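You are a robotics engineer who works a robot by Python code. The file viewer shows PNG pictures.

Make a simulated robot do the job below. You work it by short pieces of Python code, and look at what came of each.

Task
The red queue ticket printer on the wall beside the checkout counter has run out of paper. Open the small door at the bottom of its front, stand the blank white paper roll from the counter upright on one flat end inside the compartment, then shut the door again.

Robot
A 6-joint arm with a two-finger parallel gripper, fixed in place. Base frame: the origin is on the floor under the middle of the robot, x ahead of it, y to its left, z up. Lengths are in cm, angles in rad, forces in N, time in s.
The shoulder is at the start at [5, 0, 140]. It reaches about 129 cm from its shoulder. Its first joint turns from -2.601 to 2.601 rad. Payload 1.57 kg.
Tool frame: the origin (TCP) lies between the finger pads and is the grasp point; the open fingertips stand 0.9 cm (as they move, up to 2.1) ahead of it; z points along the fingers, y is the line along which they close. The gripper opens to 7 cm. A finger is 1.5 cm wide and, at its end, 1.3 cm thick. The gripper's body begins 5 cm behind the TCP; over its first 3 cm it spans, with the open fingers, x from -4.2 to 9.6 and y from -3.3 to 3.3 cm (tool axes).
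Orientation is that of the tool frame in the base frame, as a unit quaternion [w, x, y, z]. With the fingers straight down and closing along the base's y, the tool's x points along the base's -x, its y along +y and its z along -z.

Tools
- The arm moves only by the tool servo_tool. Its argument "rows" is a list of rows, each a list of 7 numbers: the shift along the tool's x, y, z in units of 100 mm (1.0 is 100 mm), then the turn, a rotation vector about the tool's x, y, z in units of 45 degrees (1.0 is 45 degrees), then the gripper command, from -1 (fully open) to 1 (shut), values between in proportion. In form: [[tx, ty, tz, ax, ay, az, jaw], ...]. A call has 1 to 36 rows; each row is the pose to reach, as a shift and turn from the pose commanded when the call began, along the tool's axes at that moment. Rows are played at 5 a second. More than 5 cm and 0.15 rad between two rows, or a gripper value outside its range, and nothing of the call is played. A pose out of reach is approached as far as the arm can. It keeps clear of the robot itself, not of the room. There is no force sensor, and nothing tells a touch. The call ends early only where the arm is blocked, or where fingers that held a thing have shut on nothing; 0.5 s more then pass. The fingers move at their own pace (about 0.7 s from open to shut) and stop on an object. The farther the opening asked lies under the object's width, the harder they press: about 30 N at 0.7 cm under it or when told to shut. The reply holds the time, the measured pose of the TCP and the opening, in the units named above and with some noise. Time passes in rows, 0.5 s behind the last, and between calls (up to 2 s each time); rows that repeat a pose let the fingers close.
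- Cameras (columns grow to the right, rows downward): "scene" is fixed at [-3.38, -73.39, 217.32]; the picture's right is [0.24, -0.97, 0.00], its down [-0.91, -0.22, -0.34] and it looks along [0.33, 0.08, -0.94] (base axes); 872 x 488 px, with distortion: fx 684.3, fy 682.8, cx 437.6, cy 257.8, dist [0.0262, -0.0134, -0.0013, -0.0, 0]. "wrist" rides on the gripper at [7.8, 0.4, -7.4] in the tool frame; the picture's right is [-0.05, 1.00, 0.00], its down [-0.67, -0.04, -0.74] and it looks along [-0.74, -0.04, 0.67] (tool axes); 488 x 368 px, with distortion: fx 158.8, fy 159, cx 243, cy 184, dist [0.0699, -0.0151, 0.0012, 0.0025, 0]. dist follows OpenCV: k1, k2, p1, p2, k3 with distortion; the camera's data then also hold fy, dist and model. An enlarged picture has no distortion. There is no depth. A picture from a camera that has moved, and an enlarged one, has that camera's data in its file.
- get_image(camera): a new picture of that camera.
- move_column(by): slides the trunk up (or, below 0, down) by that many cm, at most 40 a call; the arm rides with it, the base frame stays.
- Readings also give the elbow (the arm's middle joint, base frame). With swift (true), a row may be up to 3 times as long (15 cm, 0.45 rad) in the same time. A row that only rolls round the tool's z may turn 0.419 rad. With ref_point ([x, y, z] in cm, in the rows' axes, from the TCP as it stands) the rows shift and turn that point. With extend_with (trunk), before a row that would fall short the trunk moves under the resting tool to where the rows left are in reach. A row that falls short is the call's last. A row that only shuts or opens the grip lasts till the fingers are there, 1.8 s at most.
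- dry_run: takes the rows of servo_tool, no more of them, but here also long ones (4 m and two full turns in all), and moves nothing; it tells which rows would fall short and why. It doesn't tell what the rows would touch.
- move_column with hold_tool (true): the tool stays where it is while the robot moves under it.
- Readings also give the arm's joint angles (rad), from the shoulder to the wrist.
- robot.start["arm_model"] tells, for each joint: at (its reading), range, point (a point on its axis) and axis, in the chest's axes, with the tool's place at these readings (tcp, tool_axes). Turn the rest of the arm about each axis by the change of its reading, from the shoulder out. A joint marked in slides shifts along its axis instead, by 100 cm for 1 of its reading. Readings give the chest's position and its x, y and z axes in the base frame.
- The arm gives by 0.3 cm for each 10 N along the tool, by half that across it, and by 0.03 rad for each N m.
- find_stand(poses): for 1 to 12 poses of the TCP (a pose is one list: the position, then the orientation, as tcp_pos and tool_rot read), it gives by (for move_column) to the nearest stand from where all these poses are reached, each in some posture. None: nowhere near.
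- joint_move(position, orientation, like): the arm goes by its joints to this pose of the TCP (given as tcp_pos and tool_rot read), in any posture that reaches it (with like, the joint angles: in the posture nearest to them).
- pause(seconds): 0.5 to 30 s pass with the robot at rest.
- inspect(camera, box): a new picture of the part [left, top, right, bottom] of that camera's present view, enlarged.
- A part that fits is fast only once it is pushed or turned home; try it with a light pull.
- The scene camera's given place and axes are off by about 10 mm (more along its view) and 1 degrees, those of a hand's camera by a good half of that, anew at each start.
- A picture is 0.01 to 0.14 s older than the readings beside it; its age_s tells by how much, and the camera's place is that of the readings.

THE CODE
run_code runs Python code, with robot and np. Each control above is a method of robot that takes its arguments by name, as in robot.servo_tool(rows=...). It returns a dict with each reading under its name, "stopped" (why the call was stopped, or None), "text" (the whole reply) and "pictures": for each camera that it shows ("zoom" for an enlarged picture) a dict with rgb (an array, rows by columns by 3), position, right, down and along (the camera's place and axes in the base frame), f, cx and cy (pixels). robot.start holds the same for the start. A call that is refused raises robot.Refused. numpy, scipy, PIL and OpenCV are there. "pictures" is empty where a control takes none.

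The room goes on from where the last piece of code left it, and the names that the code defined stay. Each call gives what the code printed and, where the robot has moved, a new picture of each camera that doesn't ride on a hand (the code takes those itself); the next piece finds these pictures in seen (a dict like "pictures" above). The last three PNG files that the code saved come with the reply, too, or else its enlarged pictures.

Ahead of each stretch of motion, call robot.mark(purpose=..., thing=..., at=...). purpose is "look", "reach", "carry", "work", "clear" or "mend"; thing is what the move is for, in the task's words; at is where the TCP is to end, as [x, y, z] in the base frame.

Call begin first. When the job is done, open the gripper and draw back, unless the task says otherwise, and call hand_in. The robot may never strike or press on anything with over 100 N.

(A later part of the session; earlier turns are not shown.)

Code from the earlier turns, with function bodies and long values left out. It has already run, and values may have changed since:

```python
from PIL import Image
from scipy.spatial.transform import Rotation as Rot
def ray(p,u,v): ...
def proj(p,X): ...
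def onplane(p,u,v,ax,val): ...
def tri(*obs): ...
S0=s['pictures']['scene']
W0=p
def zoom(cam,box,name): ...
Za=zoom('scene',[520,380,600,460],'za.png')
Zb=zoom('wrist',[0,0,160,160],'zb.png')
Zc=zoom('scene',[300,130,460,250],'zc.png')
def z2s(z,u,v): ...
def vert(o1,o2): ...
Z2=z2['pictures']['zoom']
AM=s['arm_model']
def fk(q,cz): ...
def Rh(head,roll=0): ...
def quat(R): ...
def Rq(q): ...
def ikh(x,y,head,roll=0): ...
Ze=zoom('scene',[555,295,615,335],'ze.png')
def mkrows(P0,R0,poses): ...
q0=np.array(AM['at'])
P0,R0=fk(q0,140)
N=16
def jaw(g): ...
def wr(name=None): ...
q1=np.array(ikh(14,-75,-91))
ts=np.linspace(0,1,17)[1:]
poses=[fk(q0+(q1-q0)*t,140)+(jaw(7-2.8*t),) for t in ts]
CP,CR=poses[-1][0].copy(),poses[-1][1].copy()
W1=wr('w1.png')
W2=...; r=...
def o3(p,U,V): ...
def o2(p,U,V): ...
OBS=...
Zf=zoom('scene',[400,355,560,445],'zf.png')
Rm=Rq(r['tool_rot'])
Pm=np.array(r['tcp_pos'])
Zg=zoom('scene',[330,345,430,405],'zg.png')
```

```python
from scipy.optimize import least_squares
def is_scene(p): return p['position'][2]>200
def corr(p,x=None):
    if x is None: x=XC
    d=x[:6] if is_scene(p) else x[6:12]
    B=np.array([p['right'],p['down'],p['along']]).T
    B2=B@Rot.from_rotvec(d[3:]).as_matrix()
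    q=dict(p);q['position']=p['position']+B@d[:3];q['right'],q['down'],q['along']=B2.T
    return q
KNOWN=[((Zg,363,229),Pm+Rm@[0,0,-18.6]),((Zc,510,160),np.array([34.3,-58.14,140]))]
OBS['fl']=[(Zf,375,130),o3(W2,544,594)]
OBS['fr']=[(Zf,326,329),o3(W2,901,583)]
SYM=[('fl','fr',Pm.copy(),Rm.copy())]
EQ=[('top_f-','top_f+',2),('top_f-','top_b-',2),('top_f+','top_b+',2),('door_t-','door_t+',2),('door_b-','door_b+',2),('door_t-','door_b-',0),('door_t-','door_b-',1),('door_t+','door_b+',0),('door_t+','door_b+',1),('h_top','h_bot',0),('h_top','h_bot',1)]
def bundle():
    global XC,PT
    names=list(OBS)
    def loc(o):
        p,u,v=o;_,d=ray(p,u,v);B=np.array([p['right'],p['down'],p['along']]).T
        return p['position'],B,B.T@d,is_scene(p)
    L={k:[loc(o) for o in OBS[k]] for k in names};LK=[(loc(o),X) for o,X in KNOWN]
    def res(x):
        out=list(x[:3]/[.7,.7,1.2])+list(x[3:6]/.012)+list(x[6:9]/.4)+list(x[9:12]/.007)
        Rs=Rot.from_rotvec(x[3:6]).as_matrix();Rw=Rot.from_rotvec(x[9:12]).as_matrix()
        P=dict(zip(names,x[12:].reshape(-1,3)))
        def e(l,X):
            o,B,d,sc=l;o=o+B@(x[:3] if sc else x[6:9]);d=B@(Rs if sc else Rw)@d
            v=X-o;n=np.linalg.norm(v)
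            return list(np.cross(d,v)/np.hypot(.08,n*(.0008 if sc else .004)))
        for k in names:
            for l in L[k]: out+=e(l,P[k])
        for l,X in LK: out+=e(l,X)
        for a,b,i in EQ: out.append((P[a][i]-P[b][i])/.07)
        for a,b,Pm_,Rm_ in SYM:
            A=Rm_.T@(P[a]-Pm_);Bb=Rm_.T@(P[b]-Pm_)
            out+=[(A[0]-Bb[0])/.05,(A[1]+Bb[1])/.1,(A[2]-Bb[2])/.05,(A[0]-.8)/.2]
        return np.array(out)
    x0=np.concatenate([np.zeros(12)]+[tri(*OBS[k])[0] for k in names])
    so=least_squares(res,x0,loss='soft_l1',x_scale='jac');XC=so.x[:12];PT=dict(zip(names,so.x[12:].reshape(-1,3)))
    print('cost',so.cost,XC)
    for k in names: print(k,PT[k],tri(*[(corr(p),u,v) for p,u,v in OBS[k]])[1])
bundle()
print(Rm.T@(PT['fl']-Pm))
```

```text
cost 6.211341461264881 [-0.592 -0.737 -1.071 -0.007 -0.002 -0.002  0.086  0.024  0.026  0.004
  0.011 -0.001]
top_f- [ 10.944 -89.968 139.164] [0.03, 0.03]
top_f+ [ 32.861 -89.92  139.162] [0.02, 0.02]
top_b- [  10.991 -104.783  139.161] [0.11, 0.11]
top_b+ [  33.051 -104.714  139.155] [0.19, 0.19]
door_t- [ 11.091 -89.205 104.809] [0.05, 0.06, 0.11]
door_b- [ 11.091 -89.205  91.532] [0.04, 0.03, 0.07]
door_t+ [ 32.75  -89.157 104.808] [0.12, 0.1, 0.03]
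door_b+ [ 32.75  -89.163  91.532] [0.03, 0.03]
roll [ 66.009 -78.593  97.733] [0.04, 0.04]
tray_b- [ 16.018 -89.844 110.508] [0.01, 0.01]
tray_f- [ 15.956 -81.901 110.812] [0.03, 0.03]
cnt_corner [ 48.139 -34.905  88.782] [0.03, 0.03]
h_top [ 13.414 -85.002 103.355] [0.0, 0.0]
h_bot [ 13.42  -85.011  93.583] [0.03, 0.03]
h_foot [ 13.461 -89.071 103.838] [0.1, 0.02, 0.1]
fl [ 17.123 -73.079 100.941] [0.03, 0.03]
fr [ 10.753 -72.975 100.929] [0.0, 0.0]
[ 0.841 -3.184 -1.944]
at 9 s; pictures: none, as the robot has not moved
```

```python
def go(poses,dry=True):
    global CP,CR,r
    rows=mkrows(CP,CR,poses)
    if dry:
        t=robot.dry_run(rows=rows)['text']
        if 'every row' not in t: print('DRY:',t); raise SystemError(t)
    r=robot.servo_tool(rows=rows);print(r['text'],'| stopped:',r['stopped'])
    CP,CR=np.array(poses[-1][0],float),poses[-1][1].copy()
    print('cmd',CP,'err',np.array(r['tcp_pos'])-CP,Rot.from_matrix(CR.T@Rq(r['tool_rot'])).as_rotvec())
    return r
def col(by):
    global r
    r=robot.move_column(by=by);CP[2]+=by;print(r['text'],'| stopped:',r['stopped']);return r
def ease(n): 
    t=np.linspace(0,1,n+1)[1:];return t*t*(3-2*t)
H0=np.array([13.45,-84.9,CP[2]])
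robot.mark(purpose='reach',thing='handle of the small door',at=H0.tolist())
poses=[(CP+(H0-CP)*t,Rh(-91),jaw(4.2-1.2*t)) for t in ease(7)]
poses+=[(H0,Rh(-91),jaw(0.45))]
go(poses)
W3=wr('w3.png');Zh=zoom('scene',[460,370,600,450],'zh.png')
```

```text
time: 11.0
tcp_pos: [13.55, -85.0, 99.84]
tool_rot: [-0.501, -0.497, 0.505, -0.497]
finger_gap: 1.11
joint angles: [1.44, 0.0, 0.103, 0.086, -1.546, -0.145, -1.593]
elbow: [12.36, -56.62, 100.19]
joints allow a turn about the tool's z of: [4.538, -1.396]
trunk travel left (down, up): [-49.5, 47.5]
chest position: [0.08, 0.09, 100.04]
chest axes: [[1.0, 0.0, -0.0002], [0.0, 1.0, 0.0], [0.0002, 0.0, 1.0]] | stopped: None
cmd [ 13.45  -84.9   100.015] err [ 0.1   -0.1   -0.175] [ 0.005 -0.004  0.004]
at 11 s; pictures: scene, w3.png, zh.png
```

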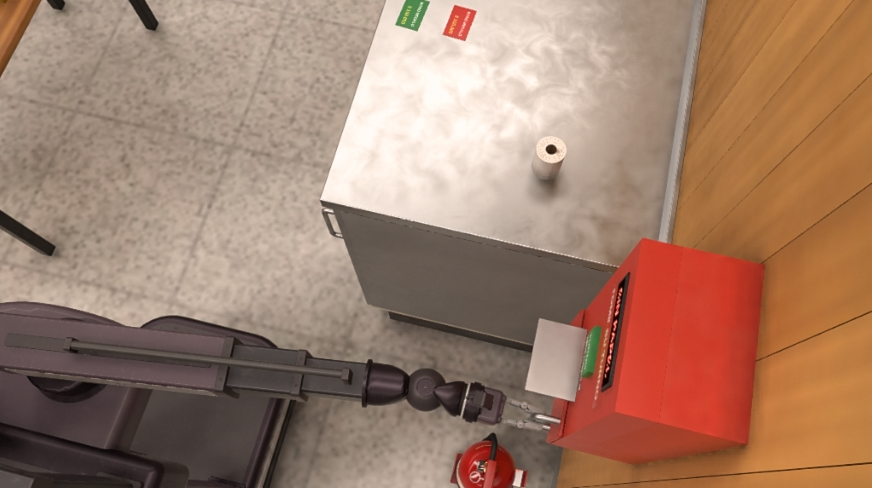

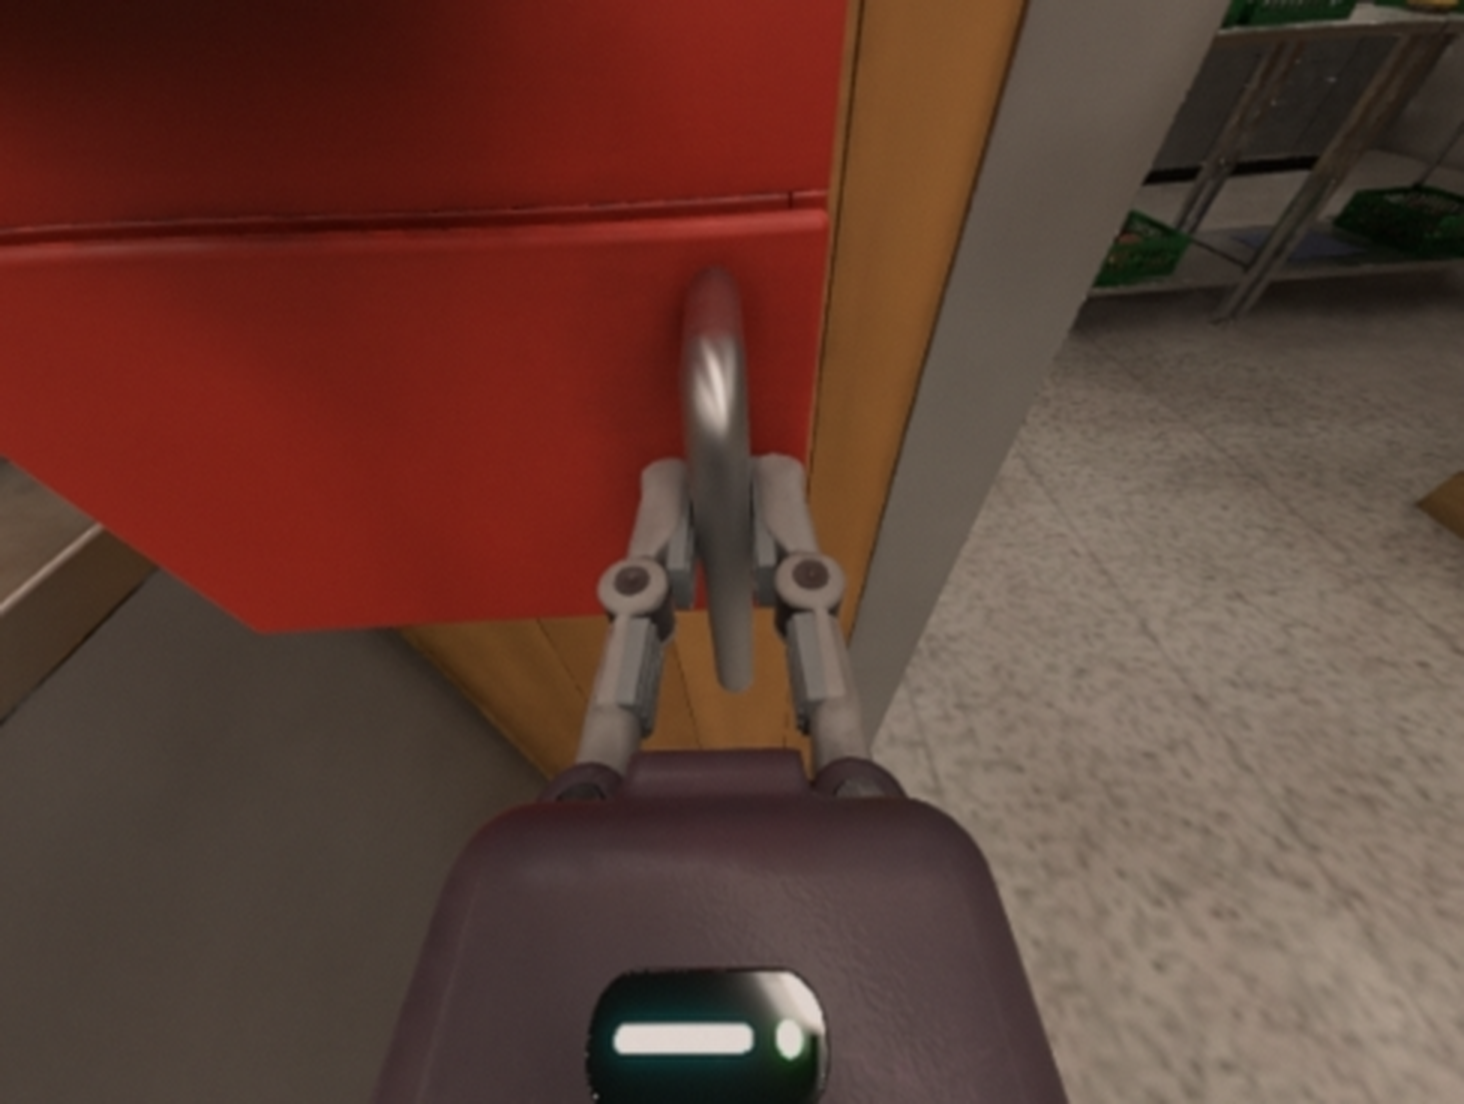

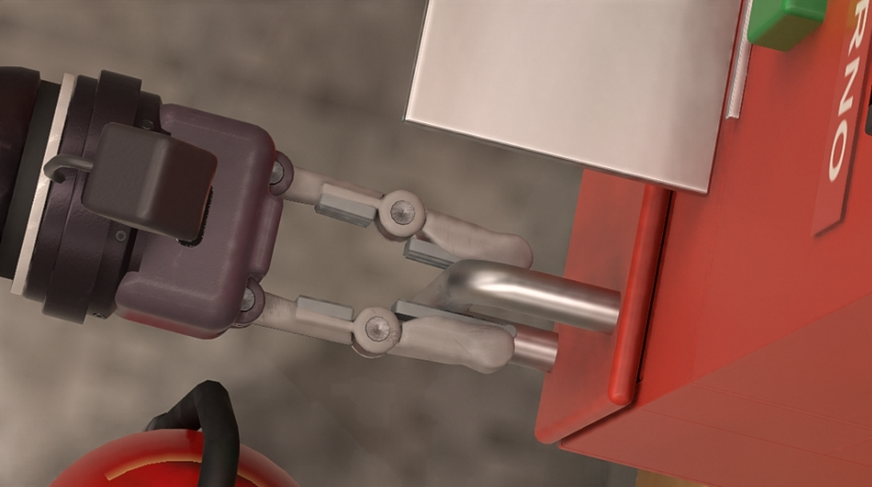

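```python
HG=np.array([32.55,-89.45,CP[2]])
def arc(a,HG_=None,H=None):
    h=HG if HG_ is None else HG_;H=H0 if H is None else H
    P=h+Rot.from_rotvec([0,0,-np.radians(a)]).apply(H-h);P[2]=CP[2];return P
robot.mark(purpose='work',thing='small door (pull it open)',at=arc(40).tolist())
go([(arc(40*t),Rh(-91-35*t),jaw(0.45)) for t in ease(14)])
W4=wr('w4.png');Zi=zoom('scene',[440,290,620,450],'zi.png');Zj=zoom('scene',[555,295,615,335],'zj.png')
```

```text
time: 14.1
tcp_pos: [20.64, -73.52, 100.09]
tool_rot: [-0.629, -0.32, 0.633, -0.319]
finger_gap: 1.11
joint angles: [1.143, 0.0, 0.091, 0.073, -1.566, -1.063, -1.573]
elbow: [27.66, -49.44, 100.27]
joints allow a turn about the tool's z of: [4.538, -1.396]
trunk travel left (down, up): [-49.5, 47.5]
chest position: [0.03, 0.11, 100.04]
chest axes: [[1.0, 0.0, 0.0003], [0.0, 1.0, -0.0002], [-0.0003, 0.0002, 1.0]] | stopped: None
cmd [ 20.843 -73.687 100.015] err [-0.203  0.167  0.075] [-0.005 -0.006  0.001]
at 14 s; pictures: scene, w4.png, zi.png, zj.png
```

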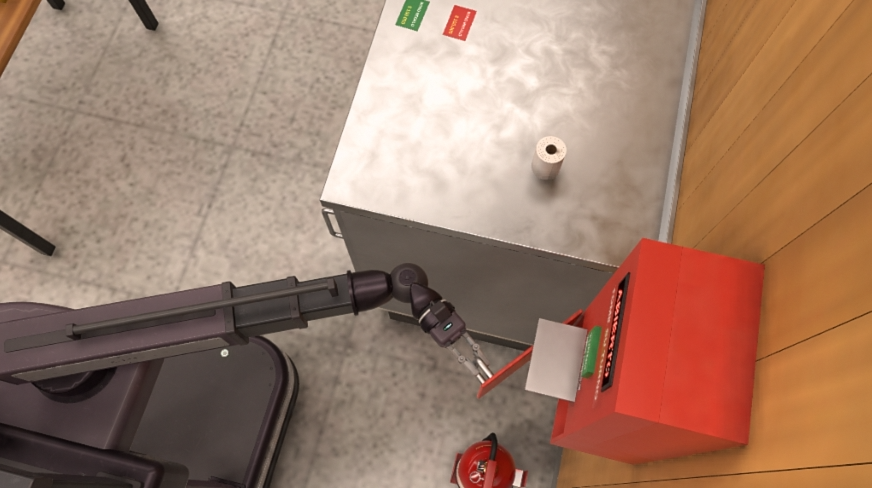

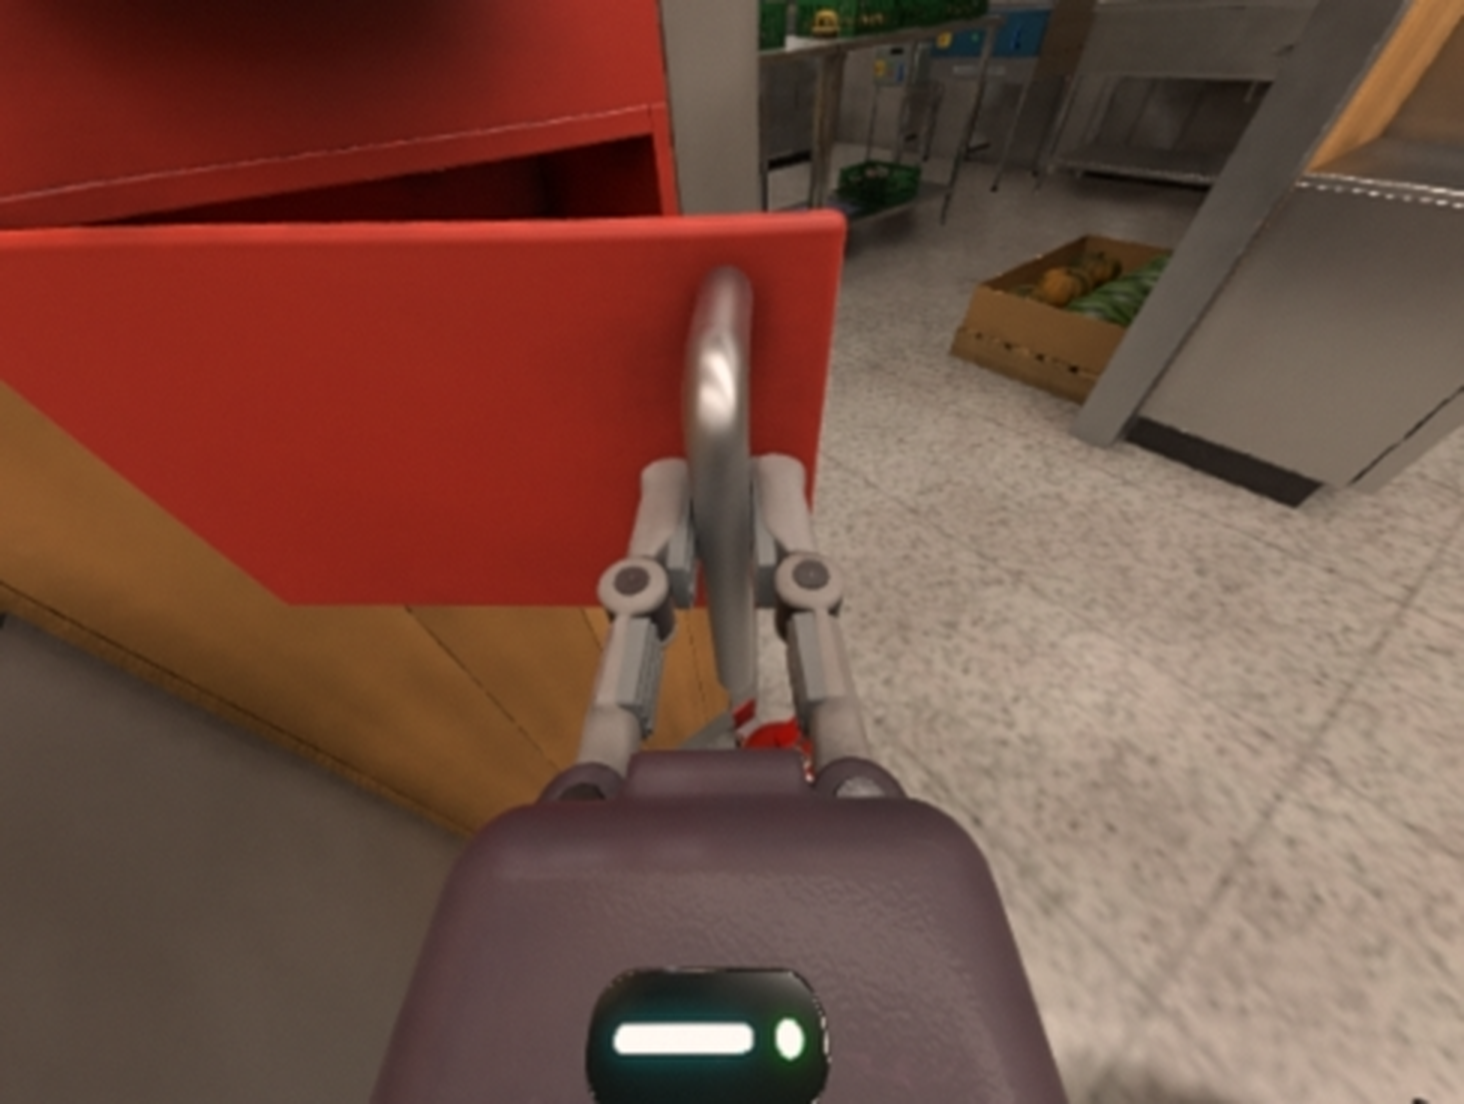

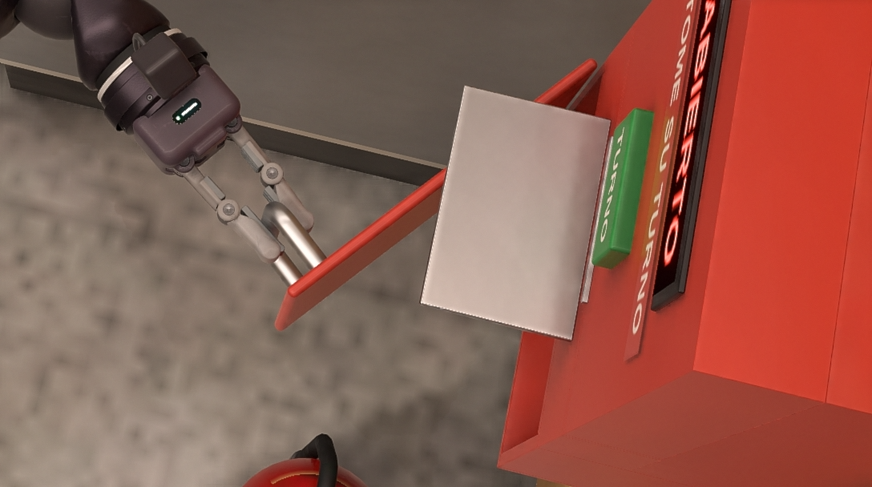

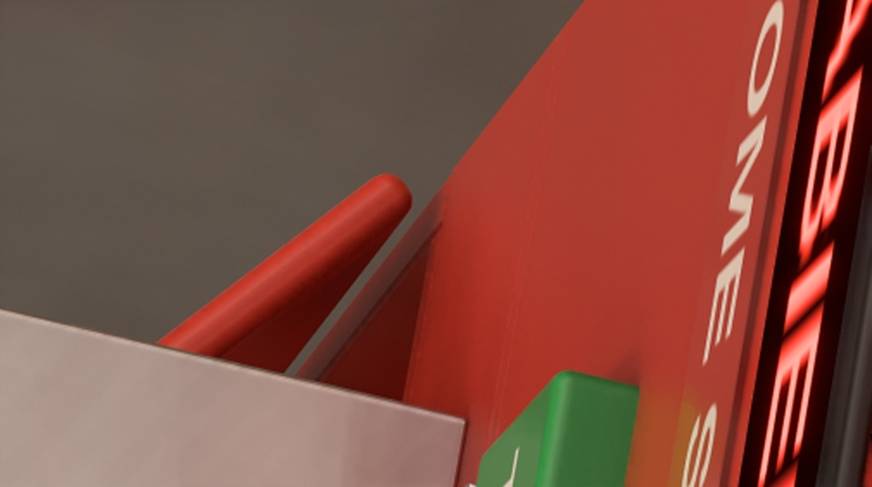

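```python
zt=104.8
E0=onplane(corr(Ze),411,190,2,zt);E1=onplane(corr(Zj),386,194,2,zt)
T0=onplane(corr(Za),440,335,2,zt);T1=onplane(corr(Zi),295,291,2,zt)
ang=lambda v:np.degrees(np.arctan2(v[1],v[0]))
a=(ang(T0-E0)-ang(T1-E1))%360;print(E0,E1,T0,T1,a,np.linalg.norm(T0-E0),np.linalg.norm(T1-E1))
R2=Rot.from_rotvec([0,0,-np.radians(a)]).as_matrix()[:2,:2]
print(np.linalg.solve(np.eye(2)-R2,E1[:2]-R2@E0[:2]),np.linalg.solve(np.eye(2)-R2,T1[:2]-R2@T0[:2]))
for h in ([32.55,-89.45],[32.8,-89.1],[33,-89.1]):
    print(h,np.linalg.norm(np.array([13.5,-85.05])-h),np.linalg.norm(np.array([20.6,-73.6])-h))
```

```text
[ 32.647 -89.386 104.8  ] [ 32.505 -89.054 104.8  ] [ 11.276 -89.468 104.8  ] [ 16.023 -75.664 104.8  ] 39.30895321182015 21.37154219219276 21.23563086262425
[ 33.041 -89.021] [ 32.974 -89.211]
[32.55, -89.45] 19.551534466634582 19.85006297219231
[32.8, -89.1] 19.720357501830435 19.72536438193221
[33, -89.1] 19.91613667356197 19.84968513604183
at 14 s; pictures: none, as the robot has not moved
```

```python
HG=np.array([32.85,-89.1,CP[2]]);H0=np.array([13.5,-84.92,CP[2]])
print(arc(39.5))
robot.mark(purpose='work',thing='small door (pull it open)',at=arc(88).tolist())
go([(arc(39.5+48.5*t),Rh(-126-28*t),jaw(0.45)) for t in ease(14)])
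W5=wr('w5.png');Zk=zoom('scene',[400,220,620,400],'zk.png')
```

```text
[ 20.578 -73.566 100.015]
time: 17.2
tcp_pos: [36.43, -69.49, 99.98]
tool_rot: [0.691, 0.155, -0.688, 0.158]
finger_gap: 1.11
joint angles: [0.906, 0.0, 0.159, 0.141, -1.574, -1.785, -1.569]
elbow: [46.99, -53.45, 99.87]
joints allow a turn about the tool's z of: [4.538, -1.396]
trunk travel left (down, up): [-49.5, 47.5]
chest position: [-0.1, 0.04, 99.93]
chest axes: [[1.0, 0.0, 0.0], [0.0, 1.0, -0.0001], [0.0, 0.0001, 1.0]] | stopped: None
cmd [ 36.352 -69.616 100.015] err [ 0.078  0.126 -0.035] [-0.007  0.005  0.003]
at 17 s; pictures: scene, w5.png, zk.png
```

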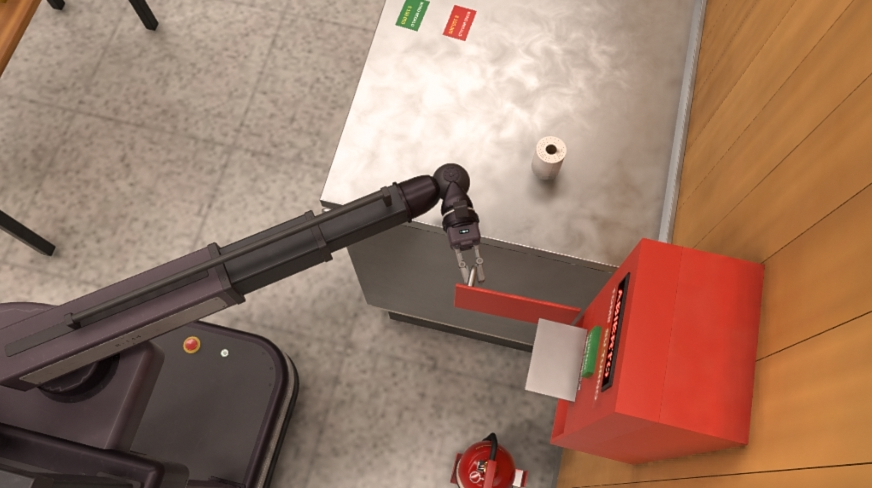

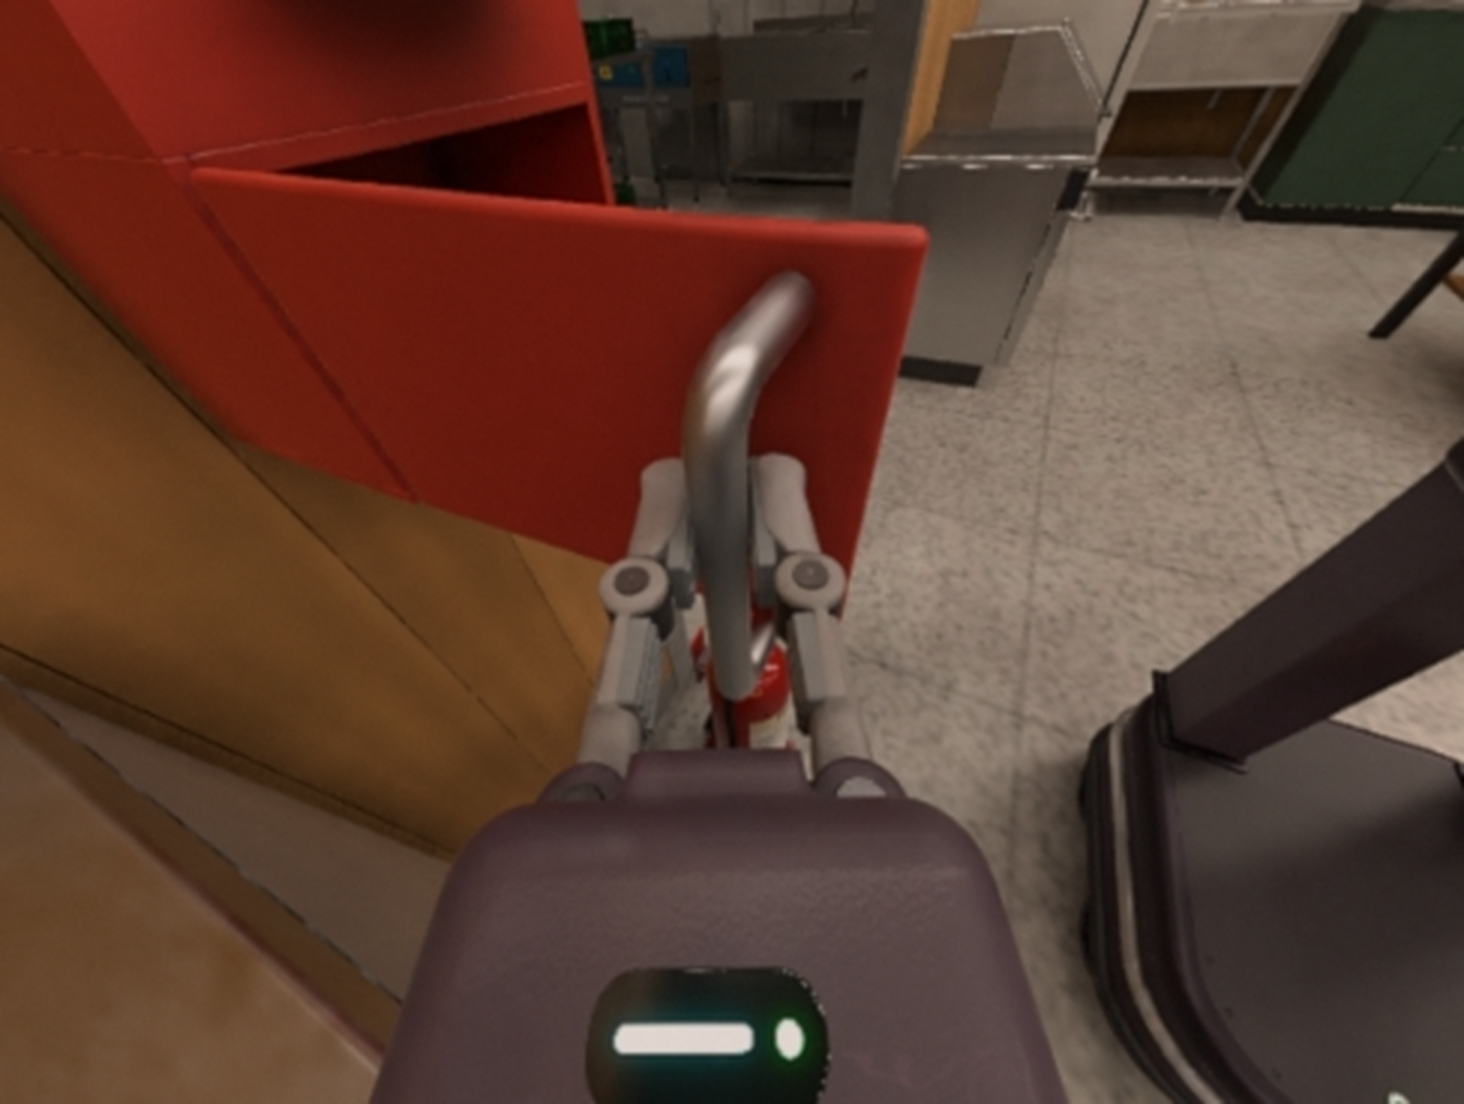

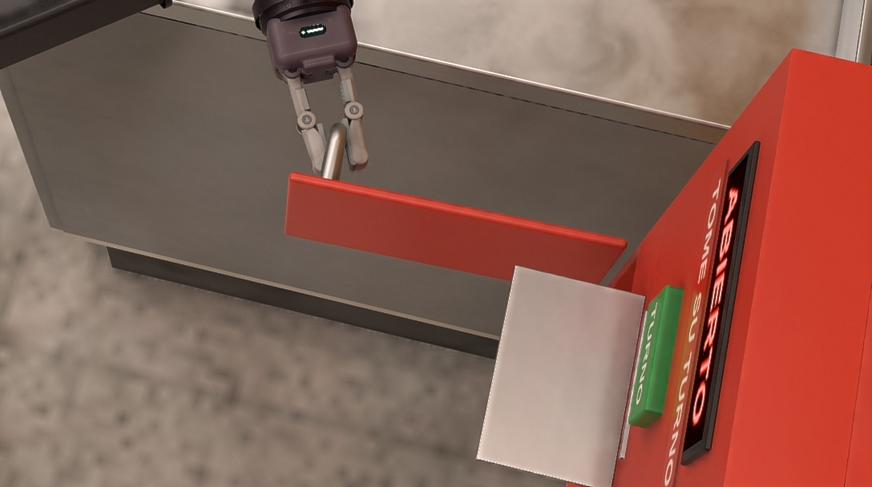

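```python
from scipy.interpolate import PchipInterpolator
def u(h): return np.array([np.cos(np.radians(h)),np.sin(np.radians(h)),0])
def spline(keys,wrist=False):
    # keys: (row index,x,y,heading,gap)
    K=np.array(keys,float)
    if wrist: K[:,1:3]-=18.6*np.array([u(h)[:2] for h in K[:,3]])
    f=PchipInterpolator(K[:,0],K[:,1:]);out=[]
    for i in range(1,int(K[-1,0])+1):
        x,y,h,g=f(i);P=np.array([x,y,CP[2]])+(18.6*u(h) if wrist else 0)
        out.append((P,Rh(h),jaw(g)))
    return out
HOPEN=CP.copy()
B=CP-4*u(-154)
robot.mark(purpose='clear',thing='handle of the small door',at=B.tolist())
go([(CP.copy(),Rh(-154),jaw(2.8))]+[(CP+(B-CP)*t,Rh(-154),jaw(2.8+.6*t)) for t in (.2,.55,1)])
ROLL=np.array([66.0,-78.6,CP[2]]);PRE=ROLL-8*u(-66)
robot.mark(purpose='reach',thing='blank white paper roll',at=PRE.tolist())
wa=CP-18.6*u(-154);wb=PRE-18.6*u(-66)
t_=np.linspace(0,1,15)[1:];t_=.4*t_+.6*t_*t_*(3-2*t_)
poses=[(wa+(wb-wa)*t+18.6*u(-154+88*t),Rh(-154+88*t),jaw(min(7,3.4+5*t))) for t in t_]
go(poses)
W6=wr('w6.png');Zl=zoom('scene',[460,110,600,210],'zl.png')
```

```text
time: 19.3
tcp_pos: [40.05, -67.94, 99.94]
tool_rot: [0.69, 0.157, -0.688, 0.159]
finger_gap: 3.38
joint angles: [0.857, 0.0, 0.164, 0.148, -1.574, -1.834, -1.569]
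elbow: [50.32, -52.27, 99.83]
joints allow a turn about the tool's z of: [4.538, -1.396]
trunk travel left (down, up): [-49.5, 47.5]
chest position: [-0.11, 0.03, 99.93]
chest axes: [[1.0, 0.0, 0.0001], [0.0, 1.0, 0.0], [-0.0001, 0.0, 1.0]] | stopped: None
cmd [ 39.947 -67.862 100.015] err [ 0.103 -0.078 -0.075] [-0.003  0.003  0.002]
time: 22.9
tcp_pos: [62.67, -71.34, 99.92]
tool_rot: [0.387, 0.593, -0.388, 0.59]
finger_gap: 6.85
joint angles: [0.826, 0.0, 0.138, 0.122, -1.553, -0.33, -1.588]
elbow: [48.32, -46.72, 99.74]
joints allow a turn about the tool's z of: [4.538, -1.396]
trunk travel left (down, up): [-49.5, 47.5]
chest position: [0.02, -0.02, 100.07]
chest axes: [[1.0, 0.0, 0.0001], [0.0, 1.0, 0.0], [-0.0001, 0.0, 1.0]] | stopped: None
cmd [ 62.746 -71.292 100.015] err [-0.076 -0.048 -0.095] [-0.008 -0.004 -0.001]
at 23 s; pictures: scene, w6.png, zl.png
```

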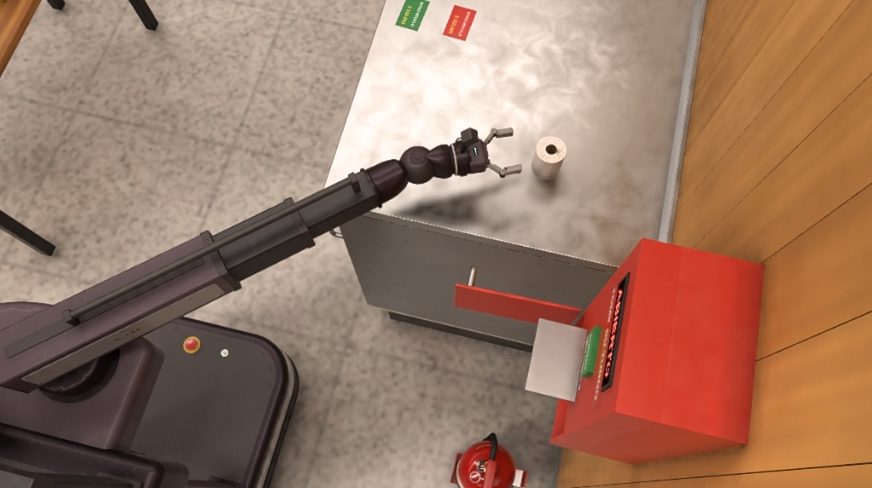

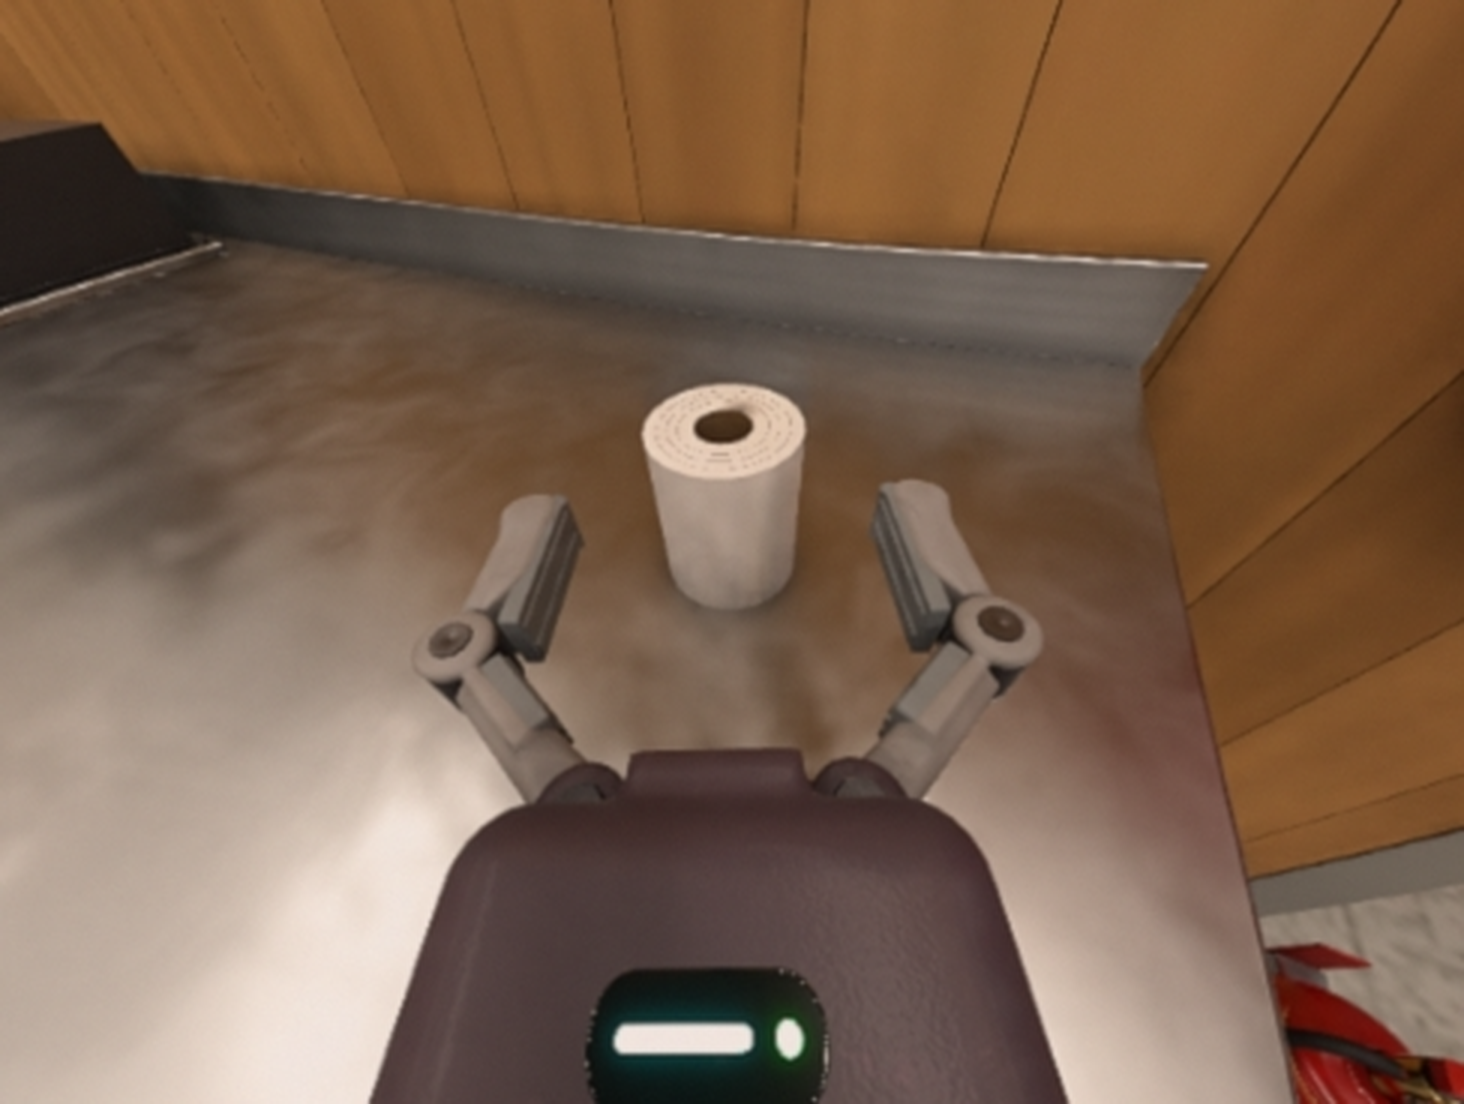

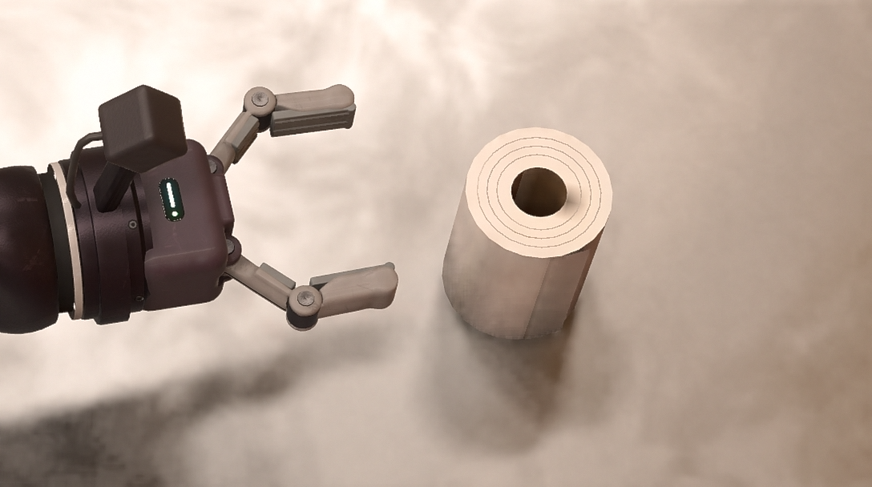

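```python
Rm=Rq(r['tool_rot']);Pm=np.array(r['tcp_pos'])
OBS['roll']=[(Z2,442,186),o3(W1,168,863),o3(W6,723.5,425.5)]
OBS['fl2']=[(Zl,259,99),o3(W6,450,638)];OBS['fr2']=[(Zl,306,299),o3(W6,1002,624)]
SYM.append(('fl2','fr2',Pm.copy(),Rm.copy()))
OBS['door_t-'].append(o3(W3,828,222));OBS['door_b+'].append(o3(W3,258,633))
bundle()
C=PT['roll'];w=corr(W6)
rim=[onplane(*o3(w,U,V),2,C[2]) for U,V in[(642,433),(805,427),(724,382),(724,478)]];print([np.linalg.norm(x-C) for x in rim])
rim=[onplane(corr(Z2),U,V,2,C[2]) for U,V in[(361,186),(524,188),(442,114),(442,259)]];print([np.linalg.norm(x-C) for x in rim])
for h in (89,89.5,90,90.5):
    print(h,np.linalg.norm((onplane(*o3(w,733,610),2,h)-C)[:2]),np.linalg.norm((onplane(corr(Z2),412,349,2,h)-C)[:2]))
print('roll in tool',Rm.T@(C-Pm))
Zm=zoom('scene',[270,120,500,270],'zm.png')
```

```text
cost 7.847194112386772 [-0.715 -0.761 -1.004 -0.008 -0.001 -0.001  0.029  0.087  0.057  0.004
  0.013  0.001]
top_f- [ 10.935 -89.923 139.109] [0.04, 0.04]
top_f+ [ 32.844 -89.915 139.107] [0.01, 0.01]
top_b- [  10.949 -104.743  139.105] [0.11, 0.11]
top_b+ [  33.014 -104.715  139.099] [0.18, 0.18]
door_t- [ 11.053 -89.179 104.741] [0.03, 0.02, 0.15, 0.12]
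door_b- [ 11.064 -89.184  91.459] [0.04, 0.02, 0.06]
door_t+ [ 32.773 -89.157 104.741] [0.1, 0.11, 0.03]
door_b+ [ 32.776 -89.155  91.457] [0.06, 0.05, 0.08]
roll [ 65.995 -78.679  97.69 ] [0.06, 0.06, 0.01]
tray_b- [ 16.004 -89.827 110.45 ] [0.01, 0.01]
tray_f- [ 15.959 -81.883 110.749] [0.04, 0.04]
cnt_corner [ 47.956 -35.141  89.343] [0.05, 0.05]
h_top [ 13.419 -84.988 103.291] [0.01, 0.01]
h_bot [ 13.425 -84.998  93.513] [0.04, 0.04]
h_foot [ 13.457 -89.054 103.776] [0.09, 0.02, 0.11]
fl [ 17.132 -73.05  100.899] [0.02, 0.02]
fr [ 10.773 -72.946 100.882] [0.01, 0.01]
fl2 [ 65.695 -66.872 100.86 ] [0.01, 0.01]
fr2 [ 57.313 -70.521 100.877] [0.03, 0.03]
[np.float64(3.017064728485709), np.float64(2.991677217295323), np.float64(3.1229123330493542), np.float64(3.034015773391673)]
[np.float64(2.9824182439818054), np.float64(2.993512039496974), np.float64(3.029119192044234), np.float64(2.9624062316442643)]
89 2.222906698802293 2.3308211664001925
89.5 2.5733026443748233 2.575187326384499
90 2.923768715466956 2.822287615731913
90.5 3.2742823942920225 3.07146222011052
roll in tool [-2.195 -0.12   8.066]
at 23 s; pictures: zm.png
```

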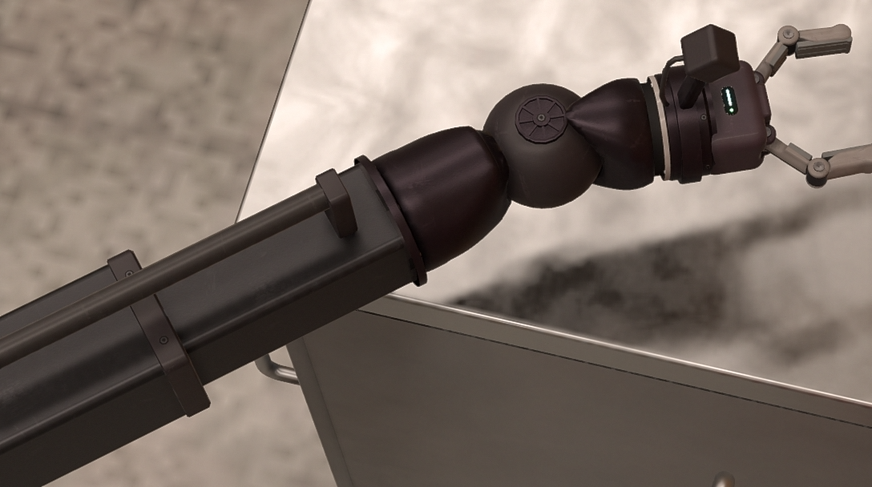

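```python
G=np.array([66.0,-78.68,95.7])+0.15*u(-66)
robot.mark(purpose='reach',thing='blank white paper roll',at=G.tolist())
col(round(95.7-CP[2],2));G[2]=CP[2]
W7=wr('w7.png')
print(proj(corr(W7),C)*3+1)
if abs(r['tcp_pos'][2]-95.7)<.4 and r['stopped'] is None:
    go([(CP+(G-CP)*t,Rh(-66),-1) for t in ease(8)])
    W8=wr('w8.png');Zn=zoom('scene',[480,120,600,205],'zn.png')
```

```text
time: 23.9
tcp_pos: [62.65, -71.43, 95.59]
tool_rot: [0.386, 0.593, -0.387, 0.591]
finger_gap: 6.85
joint angles: [0.826, 0.0, 0.138, 0.122, -1.56, -0.33, -1.583]
elbow: [48.1, -47.11, 95.31]
trunk travel left (down, up): [-45.2, 51.8]
chest position: [-0.01, -0.14, 95.68]
chest axes: [[1.0, 0.0, 0.0001], [0.0, 1.0, 0.0], [-0.0001, 0.0, 1.0]] | stopped: None
[[716.359 297.229]]
time: 25.7
tcp_pos: [65.98, -78.94, 95.68]
tool_rot: [0.386, 0.594, -0.388, 0.59]
finger_gap: 6.85
joint angles: [0.859, 0.0, 0.176, 0.162, -1.552, -0.298, -1.59]
elbow: [52.14, -54.68, 96.03]
joints allow a turn about the tool's z of: [4.538, -1.396]
trunk travel left (down, up): [-45.2, 51.8]
chest position: [0.03, 0.06, 95.73]
chest axes: [[1.0, 0.0, 0.0001], [0.0, 1.0, 0.0001], [-0.0001, -0.0001, 1.0]] | stopped: None
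cmd [ 66.061 -78.817  95.705] err [-0.081 -0.123 -0.025] [-0.006 -0.006 -0.001]
at 26 s; pictures: scene, w7.png, w8.png, zn.png
```

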